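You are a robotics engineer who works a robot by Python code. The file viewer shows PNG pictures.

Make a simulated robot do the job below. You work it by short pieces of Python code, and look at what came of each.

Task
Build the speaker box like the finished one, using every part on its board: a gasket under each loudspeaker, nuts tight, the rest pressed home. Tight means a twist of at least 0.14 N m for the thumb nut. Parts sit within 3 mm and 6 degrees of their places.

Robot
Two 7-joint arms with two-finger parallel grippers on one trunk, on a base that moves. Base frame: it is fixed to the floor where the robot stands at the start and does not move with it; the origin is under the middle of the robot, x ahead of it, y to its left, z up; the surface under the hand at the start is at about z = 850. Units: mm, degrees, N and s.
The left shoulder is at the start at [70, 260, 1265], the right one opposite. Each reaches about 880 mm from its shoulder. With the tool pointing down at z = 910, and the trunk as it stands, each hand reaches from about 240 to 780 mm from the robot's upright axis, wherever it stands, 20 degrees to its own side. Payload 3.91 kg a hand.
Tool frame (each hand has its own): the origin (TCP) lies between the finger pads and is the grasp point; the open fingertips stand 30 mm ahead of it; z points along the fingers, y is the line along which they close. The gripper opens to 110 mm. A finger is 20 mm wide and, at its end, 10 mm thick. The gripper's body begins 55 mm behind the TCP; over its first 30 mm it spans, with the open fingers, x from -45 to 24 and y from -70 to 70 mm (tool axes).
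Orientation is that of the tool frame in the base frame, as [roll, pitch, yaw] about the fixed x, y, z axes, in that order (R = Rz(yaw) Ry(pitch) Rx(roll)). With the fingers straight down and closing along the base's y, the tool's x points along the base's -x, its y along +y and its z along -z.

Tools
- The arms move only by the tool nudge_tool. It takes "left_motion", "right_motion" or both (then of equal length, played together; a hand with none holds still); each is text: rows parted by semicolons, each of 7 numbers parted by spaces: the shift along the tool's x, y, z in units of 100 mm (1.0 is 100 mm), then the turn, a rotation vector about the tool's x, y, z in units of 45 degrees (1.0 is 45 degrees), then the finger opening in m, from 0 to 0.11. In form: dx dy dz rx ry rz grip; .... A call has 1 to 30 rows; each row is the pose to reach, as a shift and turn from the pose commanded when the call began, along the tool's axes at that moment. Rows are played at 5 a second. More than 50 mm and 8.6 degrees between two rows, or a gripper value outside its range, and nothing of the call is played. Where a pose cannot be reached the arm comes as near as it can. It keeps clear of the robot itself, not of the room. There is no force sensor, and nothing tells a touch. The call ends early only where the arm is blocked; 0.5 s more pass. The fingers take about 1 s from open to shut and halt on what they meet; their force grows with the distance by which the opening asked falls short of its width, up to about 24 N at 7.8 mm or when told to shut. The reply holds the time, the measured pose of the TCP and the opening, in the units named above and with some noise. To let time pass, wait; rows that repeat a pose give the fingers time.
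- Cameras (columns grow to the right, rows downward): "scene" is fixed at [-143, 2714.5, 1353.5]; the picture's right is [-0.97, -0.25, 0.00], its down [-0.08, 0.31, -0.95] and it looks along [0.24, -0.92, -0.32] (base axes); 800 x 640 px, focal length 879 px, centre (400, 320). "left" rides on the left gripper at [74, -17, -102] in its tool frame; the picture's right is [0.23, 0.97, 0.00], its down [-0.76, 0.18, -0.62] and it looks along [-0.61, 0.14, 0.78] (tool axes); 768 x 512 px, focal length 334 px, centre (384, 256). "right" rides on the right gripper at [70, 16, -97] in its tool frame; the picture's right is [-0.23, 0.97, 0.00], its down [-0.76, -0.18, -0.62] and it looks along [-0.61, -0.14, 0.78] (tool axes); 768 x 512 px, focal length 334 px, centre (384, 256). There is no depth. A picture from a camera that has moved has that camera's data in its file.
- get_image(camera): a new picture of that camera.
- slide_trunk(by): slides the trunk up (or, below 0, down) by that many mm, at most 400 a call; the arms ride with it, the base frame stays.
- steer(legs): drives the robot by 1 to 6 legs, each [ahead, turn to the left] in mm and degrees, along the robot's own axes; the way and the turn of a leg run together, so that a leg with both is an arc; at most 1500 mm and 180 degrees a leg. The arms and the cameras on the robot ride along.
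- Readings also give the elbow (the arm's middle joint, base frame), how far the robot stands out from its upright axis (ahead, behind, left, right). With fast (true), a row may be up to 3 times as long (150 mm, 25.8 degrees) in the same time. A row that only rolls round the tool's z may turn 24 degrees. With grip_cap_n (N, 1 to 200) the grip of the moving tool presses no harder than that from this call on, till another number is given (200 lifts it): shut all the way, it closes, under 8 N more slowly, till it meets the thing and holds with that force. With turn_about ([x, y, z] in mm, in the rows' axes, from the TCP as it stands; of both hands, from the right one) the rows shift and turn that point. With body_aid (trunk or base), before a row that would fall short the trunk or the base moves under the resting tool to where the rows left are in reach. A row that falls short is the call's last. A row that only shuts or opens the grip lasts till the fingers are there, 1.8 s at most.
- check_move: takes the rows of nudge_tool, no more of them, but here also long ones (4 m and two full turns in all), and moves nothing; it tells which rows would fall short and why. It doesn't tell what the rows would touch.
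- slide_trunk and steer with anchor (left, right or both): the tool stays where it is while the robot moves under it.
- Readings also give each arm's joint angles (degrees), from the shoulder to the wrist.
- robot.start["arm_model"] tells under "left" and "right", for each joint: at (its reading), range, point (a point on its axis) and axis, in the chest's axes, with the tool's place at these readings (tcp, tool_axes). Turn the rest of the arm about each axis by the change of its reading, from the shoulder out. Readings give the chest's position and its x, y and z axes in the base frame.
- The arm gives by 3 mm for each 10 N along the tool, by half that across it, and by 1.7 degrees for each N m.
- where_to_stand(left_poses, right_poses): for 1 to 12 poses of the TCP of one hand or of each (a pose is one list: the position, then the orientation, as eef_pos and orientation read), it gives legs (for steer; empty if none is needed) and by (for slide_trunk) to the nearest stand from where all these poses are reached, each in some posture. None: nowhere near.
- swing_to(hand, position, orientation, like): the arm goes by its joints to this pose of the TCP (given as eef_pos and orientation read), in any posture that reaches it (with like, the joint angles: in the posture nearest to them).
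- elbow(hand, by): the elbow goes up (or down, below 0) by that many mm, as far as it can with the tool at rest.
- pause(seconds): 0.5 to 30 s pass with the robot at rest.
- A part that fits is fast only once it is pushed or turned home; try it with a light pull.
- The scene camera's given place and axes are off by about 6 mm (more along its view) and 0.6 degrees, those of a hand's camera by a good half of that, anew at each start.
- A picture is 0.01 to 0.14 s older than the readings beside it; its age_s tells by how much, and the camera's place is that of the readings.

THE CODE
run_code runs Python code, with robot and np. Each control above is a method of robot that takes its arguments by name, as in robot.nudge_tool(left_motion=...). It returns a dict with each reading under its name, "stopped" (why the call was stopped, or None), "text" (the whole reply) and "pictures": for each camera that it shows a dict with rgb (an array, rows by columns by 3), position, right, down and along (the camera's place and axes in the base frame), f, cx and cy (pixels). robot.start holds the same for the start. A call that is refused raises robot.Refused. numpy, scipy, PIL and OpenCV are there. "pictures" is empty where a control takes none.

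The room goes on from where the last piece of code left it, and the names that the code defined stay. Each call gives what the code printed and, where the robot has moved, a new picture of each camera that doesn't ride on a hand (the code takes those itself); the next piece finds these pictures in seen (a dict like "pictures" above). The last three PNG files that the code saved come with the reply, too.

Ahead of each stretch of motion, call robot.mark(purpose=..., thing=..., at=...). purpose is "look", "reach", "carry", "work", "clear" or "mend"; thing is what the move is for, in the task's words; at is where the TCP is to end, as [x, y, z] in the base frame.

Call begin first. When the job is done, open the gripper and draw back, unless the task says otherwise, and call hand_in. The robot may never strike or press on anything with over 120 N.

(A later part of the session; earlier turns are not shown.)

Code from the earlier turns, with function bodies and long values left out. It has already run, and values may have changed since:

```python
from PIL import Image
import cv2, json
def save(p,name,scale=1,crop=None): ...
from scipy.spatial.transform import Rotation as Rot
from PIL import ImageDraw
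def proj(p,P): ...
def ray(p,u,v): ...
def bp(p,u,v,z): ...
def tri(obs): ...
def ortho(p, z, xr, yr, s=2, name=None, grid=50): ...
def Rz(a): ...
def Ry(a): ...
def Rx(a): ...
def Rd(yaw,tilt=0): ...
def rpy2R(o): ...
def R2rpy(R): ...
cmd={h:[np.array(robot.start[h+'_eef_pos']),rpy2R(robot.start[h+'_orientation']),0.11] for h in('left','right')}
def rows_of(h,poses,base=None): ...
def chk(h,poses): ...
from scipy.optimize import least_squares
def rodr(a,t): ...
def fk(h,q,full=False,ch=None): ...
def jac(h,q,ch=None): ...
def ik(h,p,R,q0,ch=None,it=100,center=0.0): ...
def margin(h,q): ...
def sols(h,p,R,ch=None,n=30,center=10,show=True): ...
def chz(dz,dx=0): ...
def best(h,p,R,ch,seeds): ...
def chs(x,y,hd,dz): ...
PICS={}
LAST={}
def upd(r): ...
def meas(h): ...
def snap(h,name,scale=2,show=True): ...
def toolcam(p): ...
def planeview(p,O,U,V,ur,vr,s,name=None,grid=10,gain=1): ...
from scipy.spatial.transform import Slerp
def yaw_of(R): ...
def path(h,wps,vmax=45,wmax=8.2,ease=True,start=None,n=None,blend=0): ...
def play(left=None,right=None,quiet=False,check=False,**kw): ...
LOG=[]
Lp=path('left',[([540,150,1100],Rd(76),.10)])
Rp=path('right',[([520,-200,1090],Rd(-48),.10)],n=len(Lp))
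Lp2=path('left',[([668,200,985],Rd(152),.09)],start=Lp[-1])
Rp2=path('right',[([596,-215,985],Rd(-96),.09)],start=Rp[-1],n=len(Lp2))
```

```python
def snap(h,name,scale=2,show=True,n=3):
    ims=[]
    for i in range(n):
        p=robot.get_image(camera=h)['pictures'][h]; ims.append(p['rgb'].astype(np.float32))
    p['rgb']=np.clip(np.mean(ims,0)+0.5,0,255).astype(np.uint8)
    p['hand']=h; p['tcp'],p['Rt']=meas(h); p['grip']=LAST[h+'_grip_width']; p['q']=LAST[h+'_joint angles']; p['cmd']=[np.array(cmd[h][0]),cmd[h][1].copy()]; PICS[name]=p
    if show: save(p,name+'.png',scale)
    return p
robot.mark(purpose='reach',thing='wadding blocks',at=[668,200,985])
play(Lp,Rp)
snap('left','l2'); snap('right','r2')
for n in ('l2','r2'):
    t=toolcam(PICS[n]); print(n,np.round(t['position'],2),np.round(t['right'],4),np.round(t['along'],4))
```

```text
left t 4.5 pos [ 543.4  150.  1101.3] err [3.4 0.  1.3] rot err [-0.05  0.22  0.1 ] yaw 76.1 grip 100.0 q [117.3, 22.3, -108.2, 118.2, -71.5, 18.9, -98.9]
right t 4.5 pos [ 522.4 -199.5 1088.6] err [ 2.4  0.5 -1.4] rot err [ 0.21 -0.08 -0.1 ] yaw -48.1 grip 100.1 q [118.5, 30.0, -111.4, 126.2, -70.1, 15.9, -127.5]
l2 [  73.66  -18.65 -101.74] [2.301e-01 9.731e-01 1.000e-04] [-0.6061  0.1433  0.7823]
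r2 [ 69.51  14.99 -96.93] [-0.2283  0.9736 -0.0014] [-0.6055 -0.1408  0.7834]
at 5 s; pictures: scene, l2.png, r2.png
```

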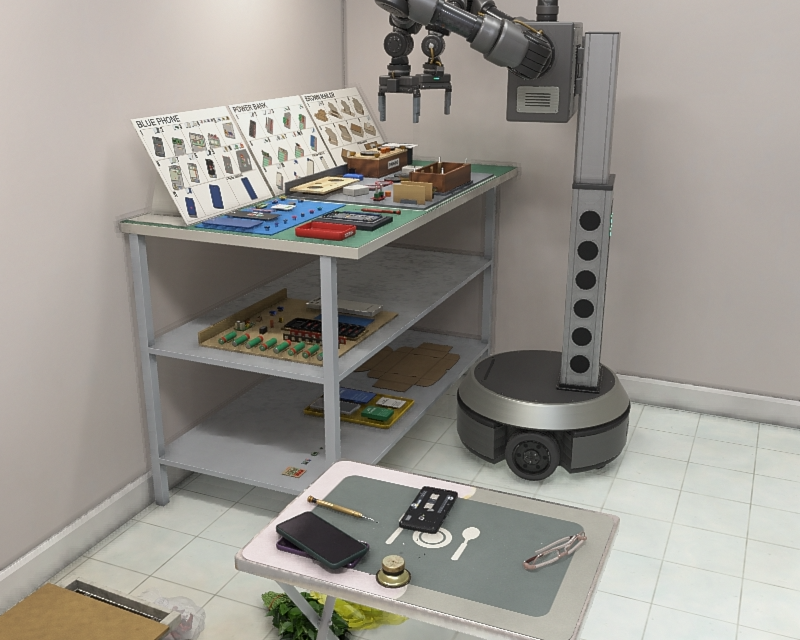

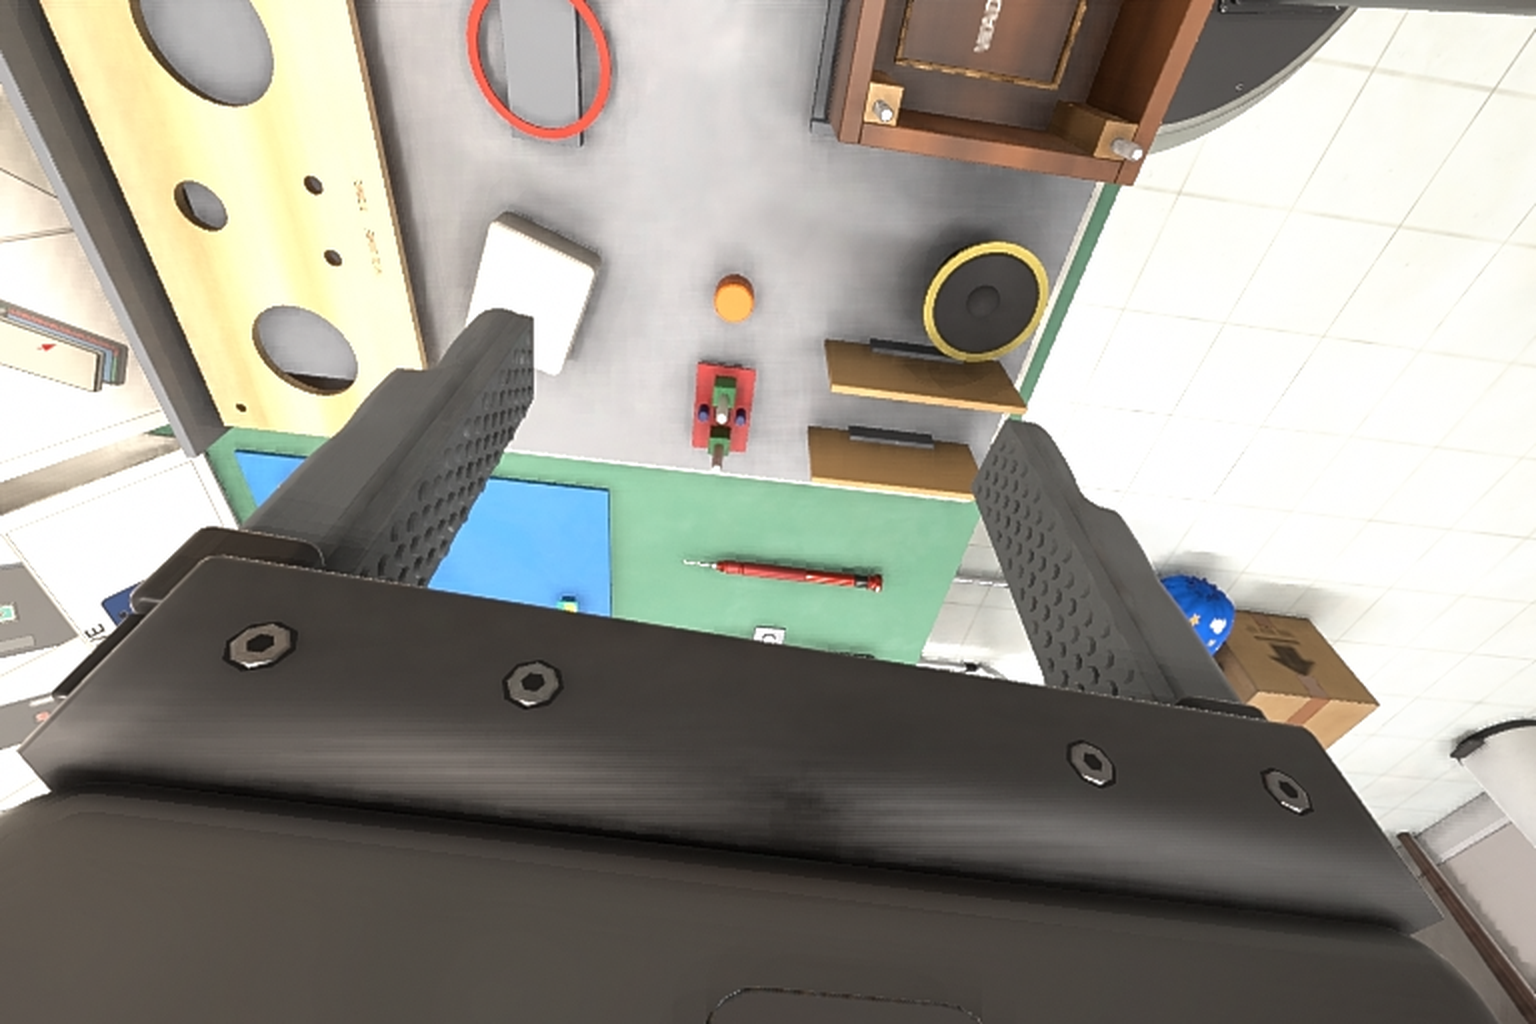

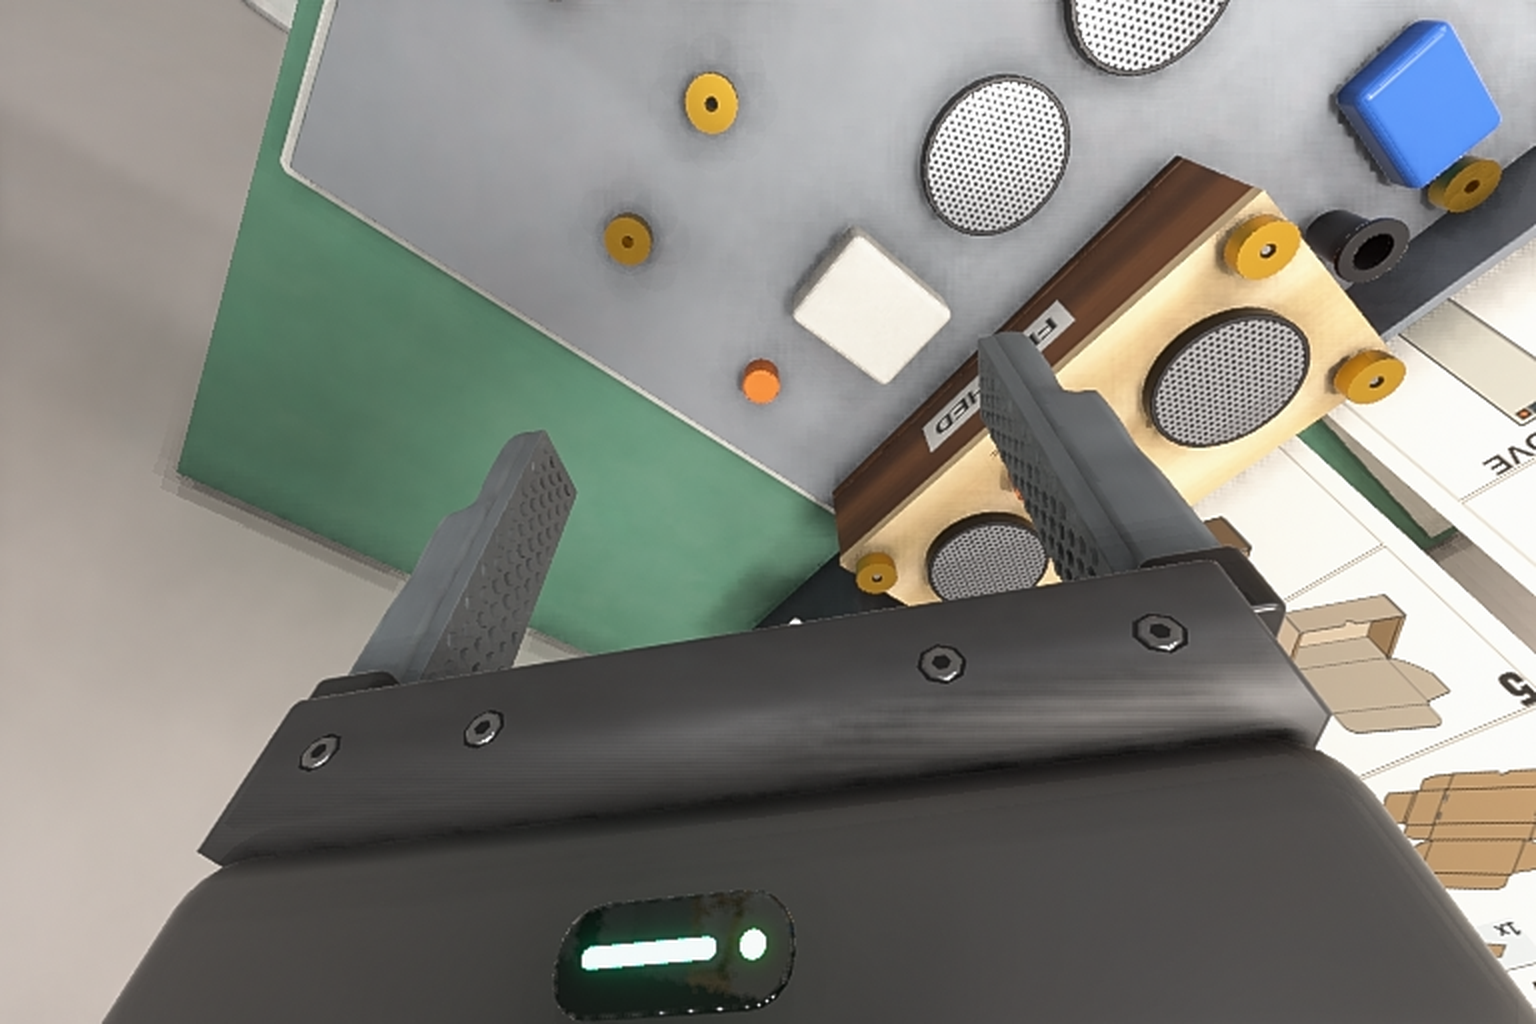

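```python
play(Lp2,Rp2)
snap('left','l3'); snap('right','r3')
for n in ('l3','r3'):
    t=toolcam(PICS[n]); print(n,np.round(t['position'],2),np.round(t['right'],4),np.round(t['along'],4))
print(LAST)
```

```text
left t 7.3 pos [670.6 199.1 985.1] err [ 2.6 -0.9  0.1] rot err [ 0.09  0.18 -0.1 ] yaw 151.9 grip 91.1 q [100.3, 21.0, -113.4, 85.1, -71.1, 11.3, -54.2]
right t 7.3 pos [ 597.5 -214.4  983.4] err [ 1.5  0.6 -1.6] rot err [0.12 0.19 0.  ] yaw -96.0 grip 90.3 q [104.0, 27.8, -116.5, 106.1, -67.6, 6.7, -97.3]
l3 [  73.66  -17.64 -102.86] [ 0.2274  0.9738 -0.0026] [-0.6037  0.1431  0.7843]
r3 [ 70.6   17.3  -96.64] [-2.256e-01  9.741e-01  9.000e-04] [-0.6075 -0.1415  0.7816]
{'stopped': None, 'time': 7.3, 'left_eef_pos': [670.6, 199.1, 985.1], 'left_orientation': [180.0, 0.2, -28.1], 'left_grip_width': 91.1, 'left_joint angles': [100.3, 21.0, -113.4, 85.1, -71.1, 11.3, -54.2], 'left_elbow': [519.5, 373.0, 1319.1], 'right_eef_pos': [597.5, -214.4, 983.4], 'right_orientation': [-179.8, -0.1, 84.0], 'right_grip_width': 90.3, 'right_joint angles': [104.0, 27.8, -116.5, 106.1, -67.6, 6.7, -97.3], 'right_elbow': [502.9, -412.6, 1336.4], 'trunk travel left (down, up)': [-775.0, 165.0], 'robot x, y, heading': [90.4, -0.1, 0.2], 'stands out': [678.0, 284.0, 449.0, 487.0], 'chest position': [90.4, -0.8, 1266.0], 'chest axes': [[1.0, 0.0, -0.0001], [0.0, 1.0, 0.0], [0.0001, 0.0, 1.0]], 'arm_model': {'left': {'at': [134.83, 20.64, -86.88, 140.92, -64.45, 39.64, -139.1], 'range': [[-66.0, 170.0], [-23.0, 147.0], [-147.0, 147.0], [2.0, 144.0], [-84.0, 84.0], [-115.0, 115.0], [-172.0, 172.0]], 'point': [[69.8, 187.8, 0.1], [69.8, 260.2, 0.1], [145.2, 300.2, 75.0], [327.5, 364.6, 258.7], [256.9, 148.8, 201.6], [294.3, 116.4, 141.9], [294.3, 116.3, 86.9]], 'axis': [[0.0, -1.0, 0.0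], [-0.7052, 0.0, 0.7091], [-0.6636, -0.3525, -0.6599], [0.7177, -0.051, -0.6945], [-0.5822, 0.5032, -0.6386], [0.6542, 0.7563, -0.0005], [-0.0003, 0.001, 1.0]], 'slides': [False, False, False, False, False, False, False], 'tcp': [294.4, 116.2, -48.1], 'tool_axes': [[-1.0, -0.0006, -0.0003], [-0.0006, 1.0, -0.001], [0.0003, -0.001, -1.0]]}, 'right': {'at': [130.34, 32.55, -96.55, 143.81, -70.07, 31.92, -154.95], 'range': [[-66.0, 170.0], [-23.0, 147.0], [-147.0, 147.0], [2.0, 144.0], [-84.0, 84.0], [-115.0, 115.0], [-172.0, 172.0]], 'point': [[69.8, -187.7, 0.1], [69.8, -260.1, 0.1], [142.8, -321.2, 62.1], [327.9, -437.7, 214.6], [297.3, -211.1, 164.4], [334.5, -193.5, 98.7], [334.7, -193.4, 43.7]], 'axis': [[0.0, -1.0, 0.0], [0.6474, 0.0, -0.7621], [0.6424, -0.5379, 0.5458], [-0.5964, 0.0962, 0.7969], [0.7677, 0.3583, 0.5313], [-0.4236, 0.9058, 0.0012], [0.0022, 0.0024, -1.0]], 'slides': [False, False, False, False, False, False, False], 'tcp': [334.9, -193.1, -91.3], 'tool_axes': [[-1.0, -0.0002, -0.0022], [-0.0002, 1.0, 0.0024], [0.0022, 0.0024, -1.0]]}}, "left joints allow a turn about the tool's z of": [130.0, -230.0], "right joints allow a turn about the tool's z of": [270.0, -80.0]}
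at 7 s; pictures: scene, l3.png, r3.png
```

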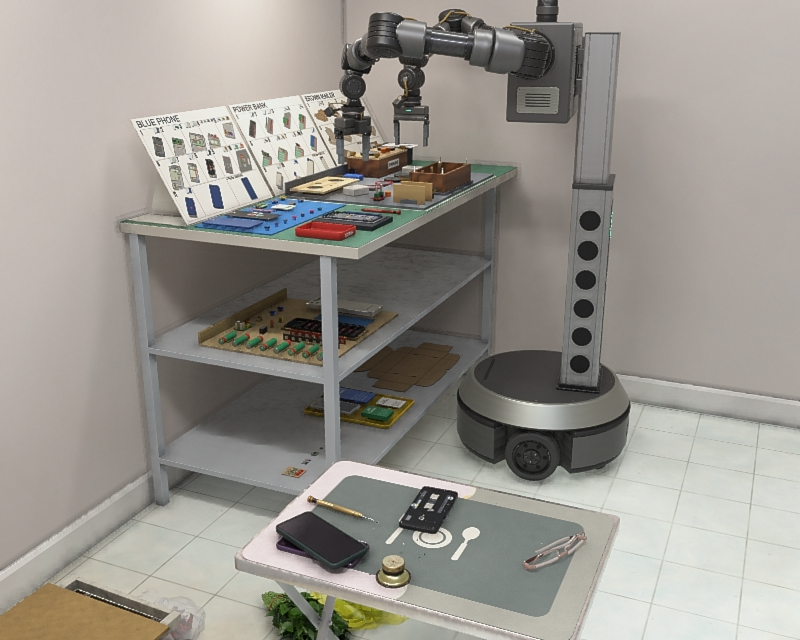

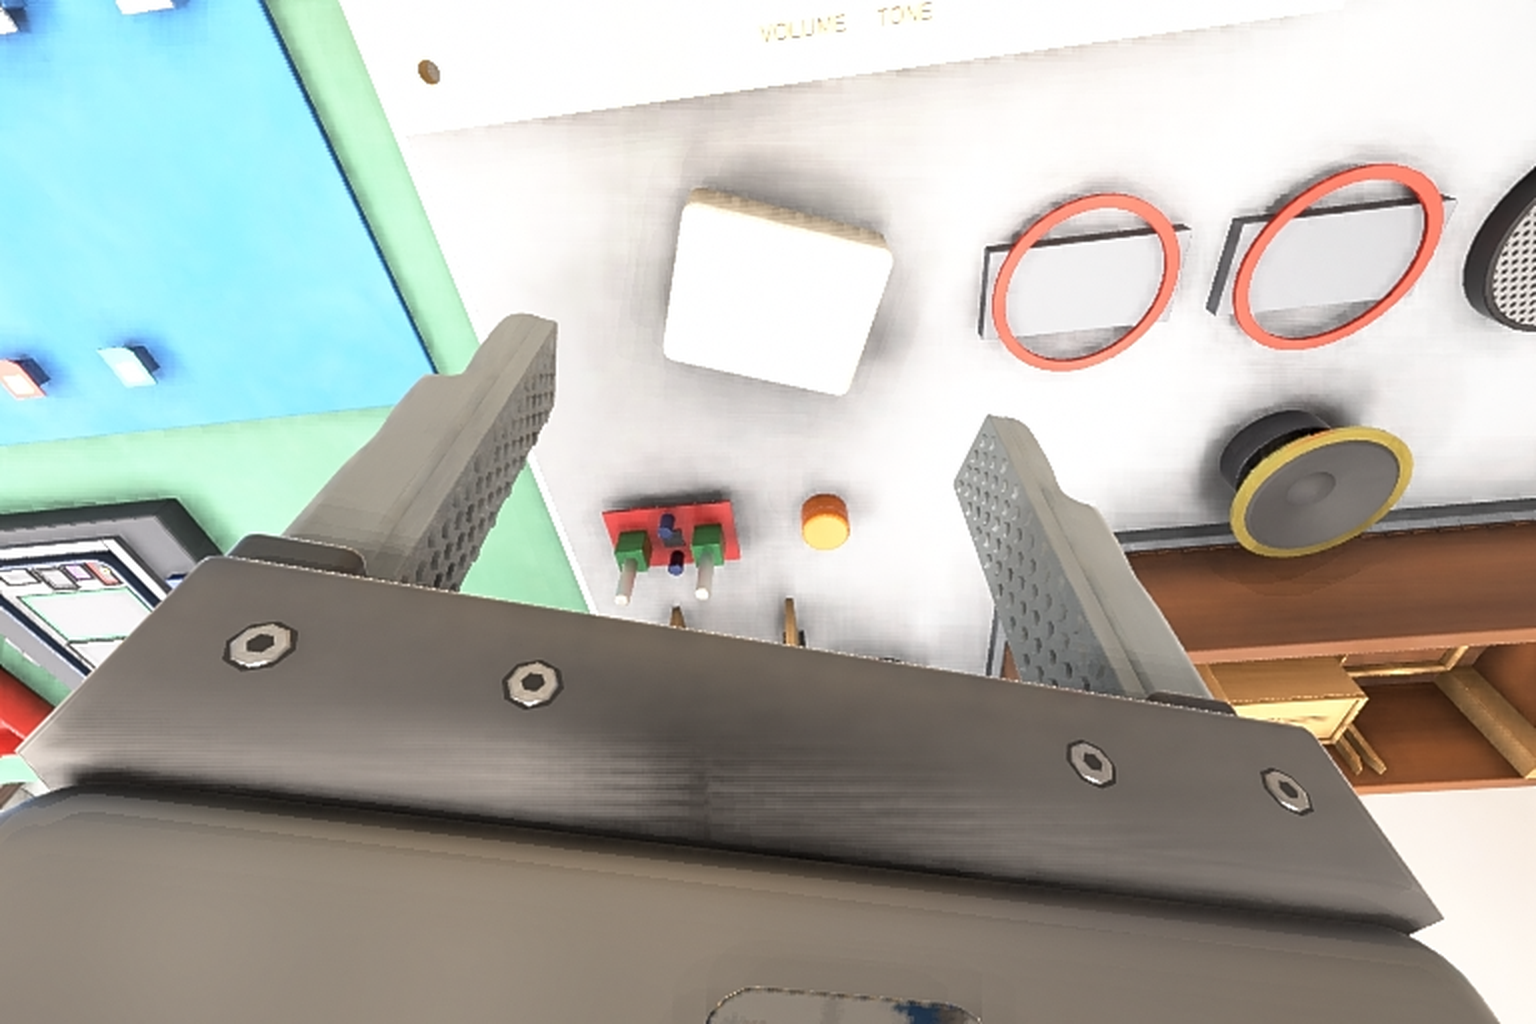

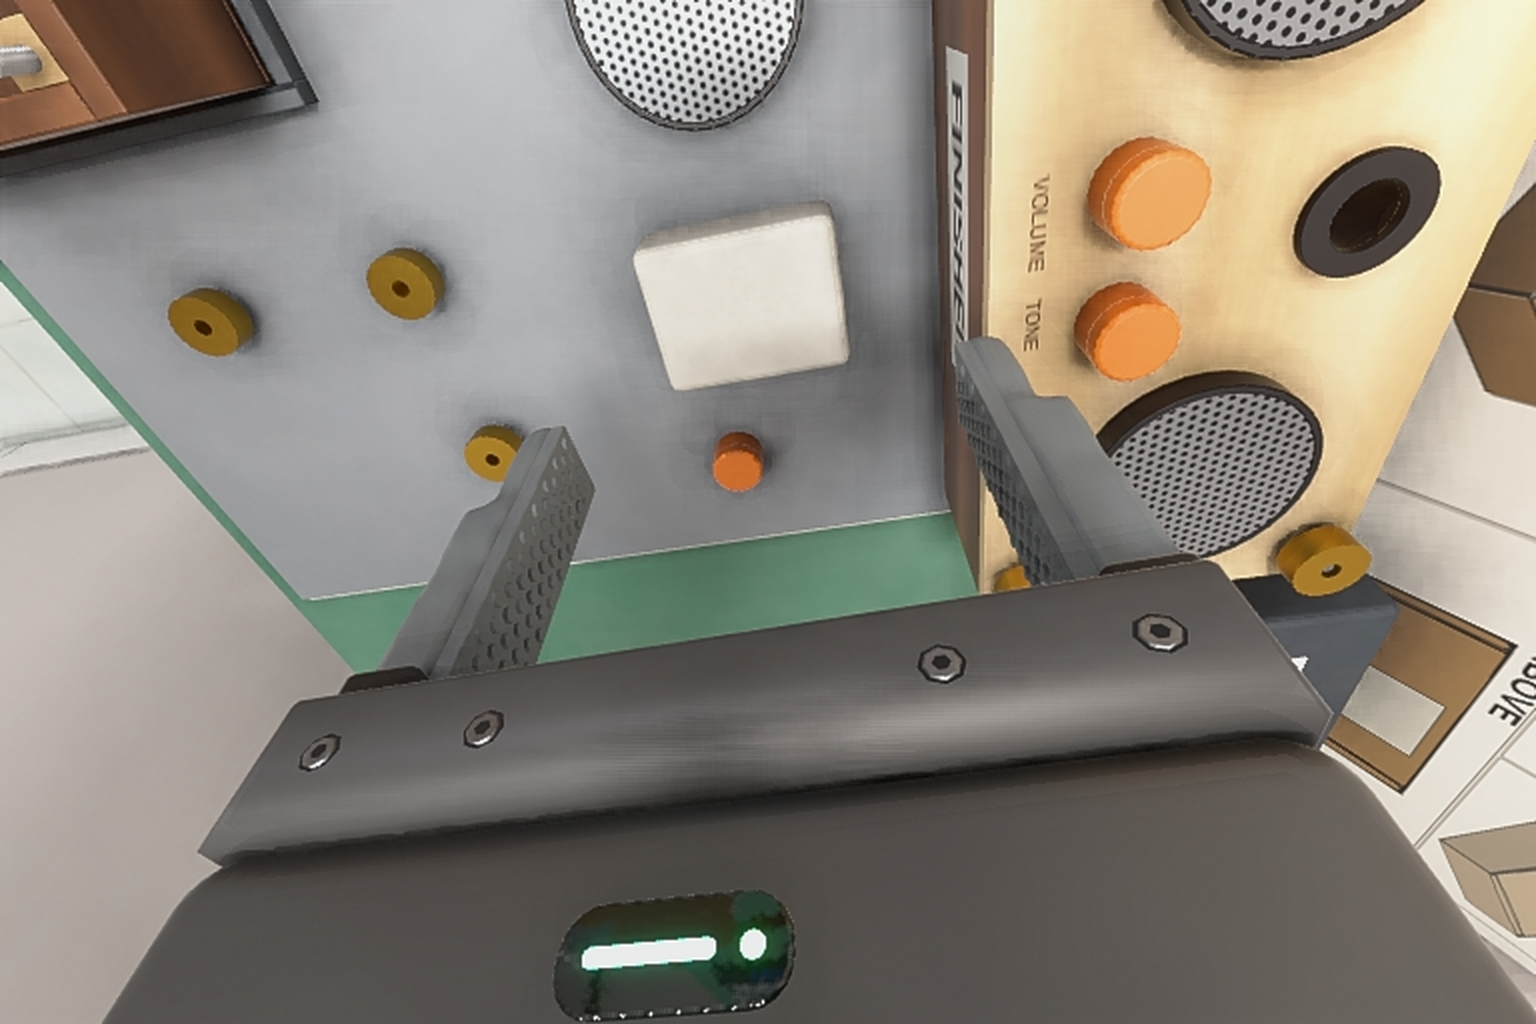

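```python
OBS={
'l0':dict(nA=(306,223),nB=(199,290),nC=(311,326),kR=(183,395),kL=(801,510),bFR=(373,205),bFL=(771,347),bBL=(714,486)),
'l1':dict(nA=(275,58),nB=(154,147),nC=(282,193),kR=(141,280),kL=(829,420),nD=(512,580),port=(455,568),bBR=(347,239),bBL=(739,378),bFL=(808,205),h1=(713,582),h2=(746,591),hFR=(620,540),hFL=(843,604),fFR=(49,437),fBR=(80,532)),
'r0':dict(nA=(839,283),nB=(740,398),nC=(841,391),kR=(725,509),kL=(1408,379),bFR=(964,211),bFL=(1455,169),bBL=(1347,379),bBR=(946,408),hFL=(1424,563)),
'r1':dict(nA=(813,120),nB=(703,271),nC=(817,261),kR=(691,410),kL=(1462,246),bBR=(936,264),bBL=(1404,226),h1=(1288,507),h2=(1331,504),hFL=(1470,477),fFR=(668,579),fFL=(972,560),port=(994,583),nD=(1039,581),fT=(797,589),fV=(841,586)),
'l2':dict(kL=(734,303),h1=(313,185),h2=(333,258),bBL=(838,142),bFL=(1132,185)),
'r2':dict(nC=(711,103),nB=(627,242),kR=(761,386),nD=(1472,186),port=(1375,251),fFL=(1268,250),fFR=(877,578)),
'l3':dict(kL=(826,528),hFL=(429,72)),
'r3':dict(nA=(203,327),nC=(401,289),nB=(492,460),kR=(737,470),fV=(1156,200),fT=(1132,337),fBR=(1330,570))}
FING={'left':[(110,[(509,309),(511,378),(1028,424),(991,490)]),(100,[(532,316),(534,391),(1008,419),(973,482)]),(90,[(557,321),(556,403),(990,414),(954,483)])],
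'right':[(110,[(526,434),(558,496),(1002,333),(1003,412)]),(100,[(544,430),(577,493),(979,338),(980,416)]),(90,[(565,426),(595,489),(957,343),(959,421)])]}
def camR(p): return Rot.from_matrix(np.stack([p['right'],p['down'],p['along']],1)).as_matrix()
NOM={}
for h in('left','right'):
    ts=[toolcam(PICS[n]) for n in PICS if PICS[n]['hand']==h]
    NOM[h]=(np.mean([t['position'] for t in ts],0),Rot.from_matrix(np.array([camR(t) for t in ts])).mean().as_matrix())
    print(h,NOM[h][0])
def toolprior(p):
    t,Rm=NOM[p['hand']]; R2=camR(p)@Rm.T; R=Rot.from_matrix(np.array([R2,p['Rt']])).mean().as_matrix()
    return (p['tcp']+p['position']-R@t)/2,R
for n,p in PICS.items(): p['T0']=toolprior(p)
def mkcam(pos,R,f=333.8,rgb=None): return dict(position=pos,right=R[:,0],down=R[:,1],along=R[:,2],f=f,cx=384.,cy=256.,rgb=rgb)
def rv(v): return Rot.from_rotvec(np.radians(v)).as_matrix()
def mount(h,m): return NOM[h][0]+m[:3],NOM[h][1]@rv(m[3:6])
def camof(p,m,d=np.zeros(6)):
    t,Rm=mount(p['hand'],m); P=p['T0'][0]+d[:3]; R=rv(d[3:])@p['T0'][1]
    return mkcam(P+R@t,R@Rm,333.8*(1+(m[6] if len(m)>6 else 0)),p['rgb'])
names=sorted({k for o in OBS.values() for k in o}); pn=list(OBS)
X0=np.array([tri([(PICS[n],*(np.array(OBS[n][k])/2)) for n in pn if k in OBS[n]])[0] for k in names])
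def unpack(x): return {'left':x[:7],'right':x[7:14]},x[14:14+6*len(pn)].reshape(-1,6),x[14+6*len(pn):].reshape(-1,3)
def res(x,fs=1e-4,wf=1.0,verbose=False):
    M,D,X=unpack(x); r=[]
    for i,n in enumerate(pn):
        c=camof(PICS[n],M[PICS[n]['hand']],D[i])
        e=np.array([proj(c,X[names.index(k)])-np.array(uv)/2 for k,uv in OBS[n].items()]); r+=list(e.ravel()/0.6)
        if verbose: print(n,np.round(D[i],2),{k:tuple(np.round(v,1).tolist()) for k,v in zip(OBS[n],e) if np.abs(v).max()>0.9})
        r+=list(D[i,:3]/0.6)+list(D[i,3:]/0.09)
    for h in M:
        t,Rm=mount(h,M[h]); c=mkcam(t,Rm,333.8*(1+M[h][6]))
        for w,uv in FING[h]:
            e=proj(c,[[10,-w/2,30],[-10,-w/2,30],[10,w/2,30],[-10,w/2,30]])-np.array(uv)/2; r+=list(e.ravel()/1.5*wf)
            if verbose: print(h,w,np.round(e.ravel(),1))
        r+=list(M[h][:3]/8)+list(M[h][3:6]/1)+[M[h][6]/fs]
    return np.array(r)
for fs,wf in((1e-4,1),(1e-4,0),(0.03,1)):
    s=least_squares(res,np.r_[np.zeros(14+6*len(pn)),X0.ravel()],args=(fs,wf),loss='soft_l1',x_scale='jac')
    M,D,X=unpack(s.x); print('cost',s.cost)
    for h in M: print(h,np.round(M[h],3),np.round(mount(h,M[h])[0],1))
    res(s.x,fs,wf,True)
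    if wf==1 and fs<1e-3: M1,D1,X1=M,D,X
for k,v in zip(names,X1): print(k,np.round(v,1))
```

```text
left [  73.60957699  -17.71879071 -102.69860167]
right [ 70.02580141  16.65729066 -96.64291164]
cost 36.411099422637086
left [-3.459  1.425  6.446 -0.024 -0.396 -0.144 -0.   ] [ 70.2 -16.3 -96.3]
right [ 8.267  2.931 -8.175  0.043  0.1   -0.083 -0.   ] [  78.3   19.6 -104.8]
l0 [-0.3   0.1   0.28 -0.03  0.   -0.03] {'bFL': (0.2, 1.4)}
l1 [ 0.43 -0.05  0.21  0.01 -0.03  0.03] {'port': (0.1, -0.9)}
r0 [-0.39  0.09  0.18  0.06  0.01  0.03] {}
r1 [ 0.39 -0.26 -0.28 -0.05 -0.05 -0.03] {'nD': (-0.3, 1.1)}
l2 [-0.52 -0.21 -0.02 -0.02  0.03  0.01] {}
r2 [-0.05  0.39 -0.47  0.01  0.04  0.03] {}
l3 [ 0.17 -0.43 -0.15 -0.02 -0.01 -0.01] {}
r3 [ 0.2   0.38  0.17  0.02 -0.02 -0.03] {}
left 110 [-0.1 -0.7 -0.7  9.2  0.3 -1.9 -0.8  1. ]
left 100 [ 1.5 -1.4 -0.2  5.1 -0.3 -1.7 -1.7  3. ]
left 90 [ 1.9 -1.1  0.7  1.5 -2.1 -1.5 -2.2  0.5]
right 110 [-0.8 -0.6  0.8  1.3  0.  -0.1  0.1  0.5]
right 100 [ 0.1 -0.6  0.5  1.  -0.5 -0.   0.5  0.7]
right 90 [-0.5 -0.7  0.8  1.2 -1.3 -0.1  0.1  0.3]
cost 16.70849034396549
left [-3.003  2.154  7.816 -0.042 -0.433 -0.14   0.   ] [ 70.6 -15.6 -94.9]
right [ 9.726  3.909 -6.357 -0.119  0.02  -0.09  -0.   ] [  79.8   20.6 -103. ]
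l0 [-0.27  0.03  0.09 -0.03  0.01 -0.04] {'bFL': (0.0, 1.2)}
l1 [ 0.47 -0.16 -0.02  0.02 -0.03  0.03] {'port': (0.1, -0.9)}
r0 [-0.4   0.19  0.19  0.07  0.02  0.02] {}
r1 [ 0.48 -0.19 -0.27 -0.04 -0.04 -0.03] {}
l2 [-0.25  0.03 -0.05 -0.    0.01  0.01] {}
r2 [-0.05  0.09 -0.28 -0.01  0.03  0.02] {}
l3 [ 0.11  0.04 -0.05  0.   -0.01 -0.  ] {}
r3 [ 0.   -0.02  0.42  0.   -0.01 -0.01] {}
left 110 [-2.9  1.3 -3.2 11.3 -0.5  0.2 -1.7  3.1]
left 100 [-1.2  0.6 -2.6  7.2 -1.2  0.4 -2.7  5.1]
left 90 [-0.6  0.9 -1.7  3.6 -3.   0.5 -3.3  2.6]
right 110 [-1.9  3.5 -0.1  5.1 -0.5  4.4 -0.4  4.7]
right 100 [-1.   3.5 -0.4  4.8 -1.   4.4  0.   4.8]
right 90 [-1.6  3.4 -0.1  5.1 -1.9  4.3 -0.5  4.4]
cost 35.253088581240974
left [-4.134e+00  1.313e+00  7.341e+00 -4.300e-02 -3.310e-01 -1.300e-01
 -6.000e-03] [ 69.5 -16.4 -95.4]
right [ 7.632e+00  3.082e+00 -7.331e+00  1.400e-02  1.200e-02 -9.000e-02
 -6.000e-03] [  77.7   19.7 -104. ]
l0 [-0.28  0.06  0.17 -0.03  0.01 -0.04] {'bFL': (0.1, 1.4)}
l1 [ 0.54 -0.1   0.11  0.01 -0.02  0.01] {'port': (0.1, -0.9)}
r0 [-0.42  0.16  0.1   0.05  0.02  0.02] {}
r1 [ 0.42 -0.24 -0.37 -0.05 -0.05 -0.04] {'nD': (-0.4, 1.0)}
l2 [-0.53 -0.02  0.   -0.    0.02  0.02] {}
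r2 [-0.1   0.2  -0.3  -0.    0.03  0.03] {}
l3 [ 0.14 -0.17 -0.08 -0.01 -0.01 -0.  ] {}
r3 [ 0.22  0.1   0.33  0.   -0.03 -0.02] {}
left 110 [-0.3 -1.  -0.8  9.2  0.7 -2.  -0.6  1. ]
left 100 [ 1.4 -1.6 -0.3  5.1  0.1 -1.8 -1.5  3. ]
left 90 [ 1.9 -1.3  0.7  1.4 -1.7 -1.6 -2.   0.5]
right 110 [-0.8 -0.6  0.8  1.2  0.1 -0.2  0.1  0.5]
right 100 [-0.  -0.7  0.5  1.  -0.4 -0.2  0.5  0.6]
right 90 [-0.6 -0.8  0.8  1.2 -1.3 -0.2  0.1  0.2]
bBL [517.8 124.9 916.5]
bBR [ 482.3 -112.4  917.2]
bFL [403.8 141.  916.6]
bFR [370.  -95.8 915.7]
fBR [ 744.1 -330.2  936.7]
fFL [ 687.  -106.1  936.4]
fFR [ 656.2 -318.1  935.8]
fT [ 686.9 -230.1  935.7]
fV [ 691.7 -199.1  936. ]
h1 [746.  145.6 876. ]
h2 [750.7 177.4 875.6]
hFL [745.4 270.2 876.3]
hFR [ 123.5  119.2 1518.7]
kL [562.  204.1 867.9]
kR [ 563.8 -278.6  868.3]
nA [ 409.3 -162.8  867.6]
nB [ 473.  -243.1  867.9]
nC [ 483.1 -173.9  867.5]
nD [797.4 -37.  866.7]
port [767.7 -79.1 887.9]
at 7 s; pictures: none, as the robot has not moved
```

```python
from scipy.ndimage import map_coordinates, gaussian_filter1d
PAR={}; PRI={}
def par(n,v,s=50.):
    PAR[n]=float(v); PRI[n]=(float(v),s); return n
for h in('left','right'):
    for i in range(7): par(h+'_m%d'%i,M1[h][i],[8,8,8,1,1,1,1e-4][i])
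    PAR[h+'_m6']=0.; PRI[h+'_m6']=(0.,1e-4)
def regpic(n,d=None):
    p=PICS[n]; p['T0']=toolprior(p); p['name']=n
    for i in range(6):
        par(n+'_d%d'%i,0,0.6 if i<3 else 0.09)
        if d is not None: PAR[n+'_d%d'%i]=d[i]
for i,n in enumerate(pn): regpic(n,D1[i])
def camkeys(n): return [PICS[n]['hand']+'_m%d'%i for i in range(7)]+[n+'_d%d'%i for i in range(6)]
def cam(n,P=None):
    P=P or PAR; v=np.array([P[k] for k in camkeys(n)]); return camof(PICS[n],v[:7],v[7:])
def toolof(n,P=None):
    P=P or PAR; d=np.array([P[n+'_d%d'%i] for i in range(6)]); return PICS[n]['T0'][0]+d[:3],rv(d[3:])@PICS[n]['T0'][1]
def tcam(h,P=None):
    P=P or PAR; m=np.array([P[h+'_m%d'%i] for i in range(7)]); t,Rm=mount(h,m); return mkcam(t,Rm,333.8*(1+m[6]))
def gmask(n,grow=3):
    p=PICS[n]; c=tcam(p['hand']); w=p['grip']/2; m=np.zeros((512,768),np.uint8)
    def box(xr,yr,zr):
        pts=np.array([[x,y,z] for x in xr for y in yr for z in zr],float); uv=proj(c,pts)
        cv2.fillConvexPoly(m,cv2.convexHull(np.round(uv).astype(np.int32)),1)
    for s in(-1,1):
        box((-10,10),(s*w,s*(w+10)),(-55,30)); box((-10,10),(s*w,s*(w+15.5)),(-55,3)); box((-13,15),(s*w,s*(w+17)),(-56,-46))
    box((-20,24),(-70,70),(-80,-55))
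    uv=proj(c,np.array([[24,-70,-55],[24,70,-55.]])); 
    poly=np.array([[0,{'left':385,'right':440}[p['hand']]],uv[0],uv[1],[768,{'left':480,'right':400}[p['hand']]],[768,512],[0,512]]); cv2.fillPoly(m,[np.round(poly).astype(np.int32)],1)
    return cv2.dilate(m,np.ones((2*grow+1,2*grow+1),np.uint8))>0
FEAT={}
def val(P,a): return P[a] if isinstance(a,str) else a
def circle(name,x,y,z,r,N=48,arc=None):
    t=np.linspace(0,2*np.pi,N,endpoint=False); U=np.stack([np.cos(t),np.sin(t),0*t],1); Tn=np.stack([-np.sin(t),np.cos(t),0*t],1)
    def fn(P,n): return np.array([val(P,x),val(P,y),val(P,z)])+val(P,r)*U,Tn
    FEAT[name]=dict(keys=[a for a in(x,y,z,r) if isinstance(a,str)],fn=fn,arc=arc)
def findedges(n,f,rad=2.5,thr=6,arc=None,mask=None,pol=0):
    p=PICS[n]; c=cam(n); F=FEAT[f]; X,Tn=F['fn'](PAR,n)
    dep=(X-c['position'])@c['along']
    uv=proj(c,X); t=proj(c,X+0.05*Tn)-uv; t/=np.linalg.norm(t,axis=1)[:,None]+1e-12; nn=np.stack([t[:,1],-t[:,0]],1)
    ok=(dep>20)&(uv[:,0]>4)&(uv[:,0]<764)&(uv[:,1]>3)&(uv[:,1]<508)
    if 'mask' not in p: p['mask']=gmask(n)
    ii=np.clip(uv.astype(int),0,[767,511]); ok&=~p['mask'][ii[:,1],ii[:,0]]
    if mask is not None: ok&=~mask[ii[:,1],ii[:,0]]
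    arc=arc or F.get('arc')
    if arc in('far','near'):
        out=np.stack([Tn[:,1],-Tn[:,0]],1); v=(X-c['position'])[:,:2]; v/=np.linalg.norm(v,axis=1)[:,None]
        d=(out*v).sum(1); ok&=(d>-0.05) if arc=='far' else (d<0.05)
    elif callable(arc): ok&=arc(X,Tn,c)
    idx=np.where(ok)[0]
    if len(idx)==0: return None
    s=np.arange(-rad-2,rad+2.01,0.25); prof=0
    if 'flt' not in p: p['flt']=p['rgb'].astype(np.float32)
    for o in(-0.7,0,0.7):
        Q=uv[idx,None,:]+s[None,:,None]*nn[idx,None,:]+o*t[idx,None,:]-0.5
        prof=prof+cv2.remap(p['flt'],Q[...,0].astype(np.float32),Q[...,1].astype(np.float32),cv2.INTER_CUBIC,borderMode=cv2.BORDER_REPLICATE)/3
    g3=gaussian_filter1d(prof,2.0,axis=1,order=1)*4; g=np.linalg.norm(g3,axis=2)/1.73
    pol=pol or F.get('pol',0)
    if isinstance(pol,(tuple,list)): g=np.maximum(g3@np.array(pol,float)/np.linalg.norm(pol)/1.73,0)
    elif pol: g=g*(np.sign(g3.sum(2))==pol)
    I=[];Qs=[];W=[]
    for j,i in enumerate(idx):
        gg=g[j]; pk=[k for k in range(1,len(s)-1) if gg[k]>=gg[k-1] and gg[k]>gg[k+1] and abs(s[k])<=rad and gg[k]>thr]
        if not pk: continue
        k=max(pk,key=lambda k:gg[k]*np.exp(-0.5*(s[k]/(0.8*rad))**2))
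        o=s[k]+0.25*0.5*(gg[k-1]-gg[k+1])/(gg[k-1]-2*gg[k]+gg[k+1]-1e-9)
        I.append(i);Qs.append(uv[i]+o*nn[i]);W.append(min(1,gg[k]/20))
    if len(I)<2: return None
    I=np.array(I); sp=np.median(np.linalg.norm(np.diff(uv,axis=0),axis=1))
    return dict(n=n,f=f,idx=I,q=np.array(Qs),nn=nn[I],w=np.array(W)*min(1,np.sqrt(sp/4))/0.35)
def obsres(o,P):
    X,_=FEAT[o['f']]['fn'](P,o['n']); return ((proj(cam(o['n'],P),X[o['idx']])-o['q'])*o['nn']).sum(1)
def solve(obs,free,it=3,c=0.4,extra=()):
    free=[k for k in dict.fromkeys(free)]; ix={k:i for i,k in enumerate(free)}
    for _ in range(it):
        H=np.zeros((len(free),)*2); b=np.zeros(len(free)); camJ={}
        for o in obs:
            n=o['n']; F=FEAT[o['f']]
            if n not in camJ:
                L=[]
                for k in camkeys(n):
                    if k in ix:
                        e=1e-5 if k.endswith('m6') else 1e-3
                        PAR[k]+=e; L.append((k,cam(n),e)); PAR[k]-=e
                camJ[n]=(cam(n),L)
            c0,L=camJ[n]; X=F['fn'](PAR,n)[0][o['idx']]
            rr=lambda cc,XX:((proj(cc,XX)-o['q'])*o['nn']).sum(1)
            r=rr(c0,X); cols=[];J=[]
            if F.get('tool'):
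                for k in dict.fromkeys(F['keys']+camkeys(n)):
                    if k in ix:
                        e=1e-5 if k.endswith('m6') else 1e-3
                        PAR[k]+=e; J.append((obsres(o,PAR)-r)/e); PAR[k]-=e; cols.append(ix[k])
            else:
                for k,cc,e in L: cols.append(ix[k]); J.append((rr(cc,X)-r)/e)
                for k in dict.fromkeys(F['keys']):
                    if k in ix:
                        PAR[k]+=1e-3; X2=F['fn'](PAR,n)[0][o['idx']]; PAR[k]-=1e-3; cols.append(ix[k]); J.append((rr(c0,X2)-r)/1e-3)
            o['r']=r
            if not cols: continue
            J=np.array(J).T; w=o['w']**2/(1+(r/c)**2)
            H[np.ix_(cols,cols)]+=J.T@(J*w[:,None]); b[cols]-=J.T@(w*r)
        for keys,fn in extra:
            r=np.atleast_1d(fn(PAR)); cols=[];J=[]
            for k in keys:
                if k in ix:
                    PAR[k]+=1e-4; J.append((np.atleast_1d(fn(PAR))-r)/1e-4); PAR[k]-=1e-4; cols.append(ix[k])
            if cols: J=np.array(J).T; H[np.ix_(cols,cols)]+=J.T@J; b[cols]-=J.T@r
        for k in free:
            m,s=PRI[k]; H[ix[k],ix[k]]+=1/s**2; b[ix[k]]-=(PAR[k]-m)/s**2
        d=np.linalg.solve(H,b)
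        for k in free: PAR[k]+=d[ix[k]]
    C=np.sqrt(np.diag(np.linalg.inv(H)))
    return dict(zip(free,C))
def fit(pairs,free,rads=(3,2,1.5),thr=6,extra=(),masks={}):
    for rad in rads:
        obs=[o for o in (findedges(n,f,rad,thr,mask=masks.get(n)) for n,f in pairs) if o]
        sd=solve(obs,free,it=3,c=max(0.35,rad/4),extra=extra)
    return obs,sd
def draw(n,feats,name=None,crop=None,scale=None,obs=(),gain=1,pad=12,size=1000):
    c=cam(n); UV=[]
    for f in feats:
        X=FEAT[f]['fn'](PAR,n)[0]; X=X[(X-c['position'])@c['along']>20]; UV.append(proj(c,X))
    if crop is None:
        A=np.vstack(UV); crop=(max(0,int(A[:,0].min())-pad),max(0,int(A[:,1].min())-pad),min(768,int(A[:,0].max())+pad),min(512,int(A[:,1].max())+pad))
    scale=scale or min(14,size/max(crop[2]-crop[0],crop[3]-crop[1]))
    im=Image.fromarray(np.clip(PICS[n]['rgb']*float(gain),0,255).astype(np.uint8)).crop(crop); im=im.resize((int(im.width*scale),int(im.height*scale)),Image.BICUBIC); d=ImageDraw.Draw(im)
    for uv in UV:
        for u,v in (uv-crop[:2])*scale: d.ellipse([u-1.2,v-1.2,u+1.2,v+1.2],fill=(0,255,0))
    for o in obs:
        if o['n']==n:
            for u,v in (o['q']-crop[:2])*scale: d.point([(u,v),(u+1,v),(u,v+1),(u+1,v+1)],fill=(255,0,255))
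    if name: im.save(name)
    return im
def sheet(ims,name,cols=2):
    w=max(i.width for i in ims); h=max(i.height for i in ims); rows=(len(ims)+cols-1)//cols
    S=Image.new('RGB',(w*cols,h*rows))
    for k,i in enumerate(ims): S.paste(i,((k%cols)*w,(k//cols)*h))
    S.save(name)
def T2(*a): 
    X,e=tri([(cam(a[i]),a[i+1][0]/2,a[i+1][1]/2) for i in range(0,len(a),2)]); print(np.round(X,1),[x.tolist() for x in e]); return X
print('g1'); T2('l1',(685,469),'r1',(1249,387),'l3',(1087,277))
print('g2'); T2('l1',(592,440),'l0',(586,524),'l3',(1340,250))
print('s1'); T2('l1',(880,273),'l2',(986,301))
print('s2'); T2('l1',(592,365),'r1',(1165,298),'l3',(1322,492))
print('grR'); T2('r1',(904,410),'r2',(998,156),'r0',(916,506))
print('grL',bp(cam('l0'),494/2,496/2,860))
ortho(cam('l1'),876,(680,860),(0,320),4,'a.png',grid=20)
ortho(cam('l2'),876,(680,860),(0,320),4,'b.png',grid=20)
```

```text
g1
[638.5 101.7 861.5] [[-0.2, 0.7], [-1.6, 0.2], [-2.7, 2.8]]
g2
[627.5  24.1 860.7] [[-0.5, 0.3], [-0.6, 0.2], [-3.9, 1.3]]
s1
[440.5 199.8 882.8] [[-0.4, -0.2], [-0.2, 0.6]]
s2
[546.7  24.9 885.6] [[0.0, -0.1], [-0.8, 0.8], [-1.3, 1.0]]
grR
[ 606.1 -131.4  855.6] [[0.4, 0.0], [-0.2, 0.3], [-0.2, -0.1]]
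grL [614.36266786 -53.74675902 860.        ]
at 7 s; pictures: a.png, b.png
```

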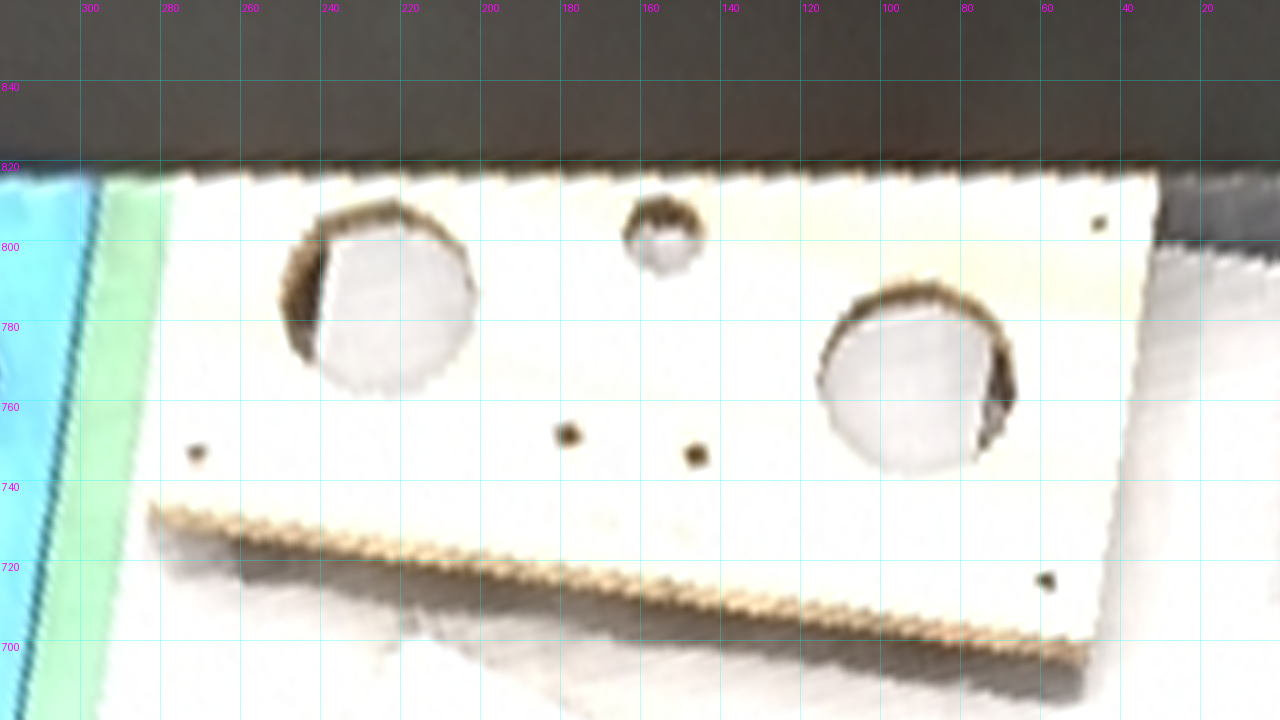

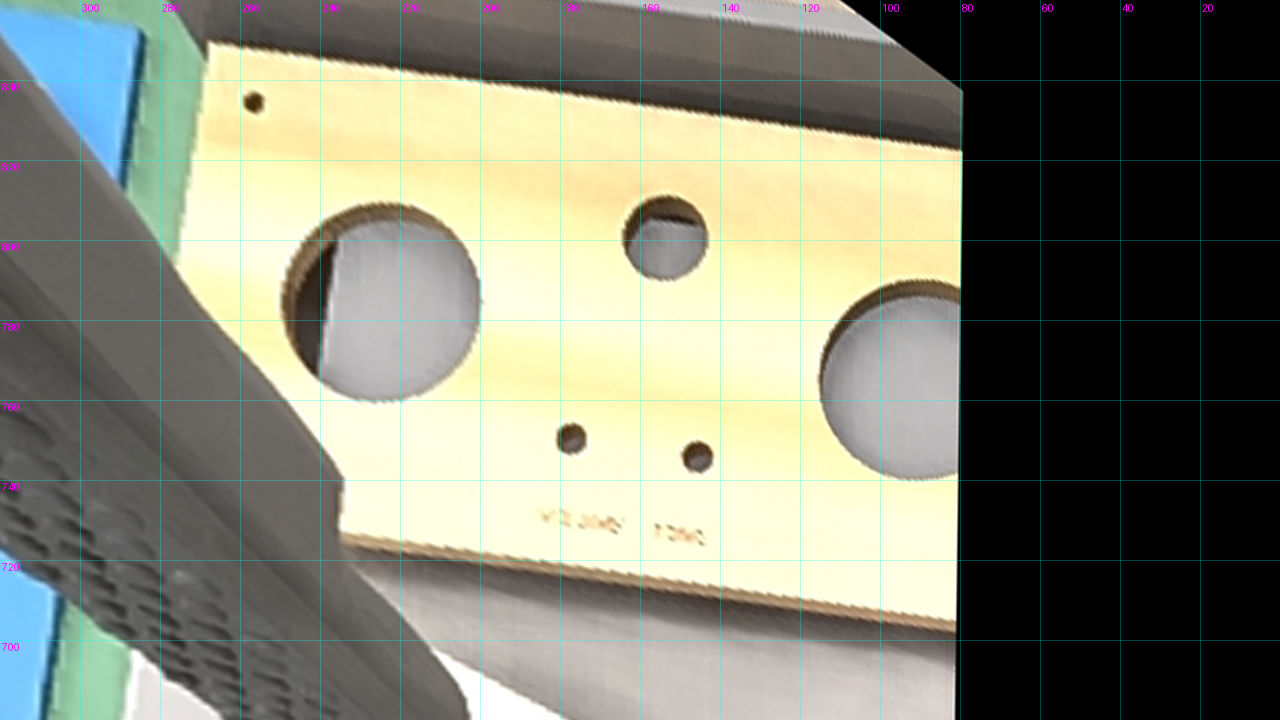

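```python
TH=-8.3
def local(n,O,th,z,ur,vr,s,name=None,grid=10,gain=1):
    # picture: right = -y(local), down = -x(local)
    R=Rz(th); return planeview(cam(n),[O[0],O[1],z],-R[:,1],-R[:,0],ur,vr,s,name,grid,gain)
BC=np.array([443.4,14.4])
sheet([local('l1',BC,TH,916.5,(-135,135),(-72,72),5.5),local('r1',BC,TH,916.5,(-135,135),(-72,72),5.5)],'a.png',1)
sheet([local('l1',BC,TH,862,(-135,135),(-72,72),5.5),local('r1',BC,TH,862,(-135,135),(-72,72),5.5)],'b.png',1)
T2('l1',(441,72),'r1',(1087,33)) 
T2('l1',(427,196),'r1',(966,190))
T2('l1',(520,228),'r1',(1062,181))
T2('l1',(537,181),'r1',(1124,97))
T2('l1',(636,219),'r1',(1249,87))
```

```text
[388.  -47.1 934.1] [[0.4, 6.6], [-0.4, -7.7]]
[462.8 -84.8 870.4] [[-0.0, -0.5], [0.1, 0.5]]
[471.5 -30.3 865. ] [[0.0, -0.1], [0.0, 0.1]]
[431.1 -12.2 894.5] [[-0.0, -1.1], [0.1, 1.3]]
[439.2  45.9 896.1] [[0.0, -0.2], [0.0, 0.3]]
at 7 s; pictures: a.png, b.png
```

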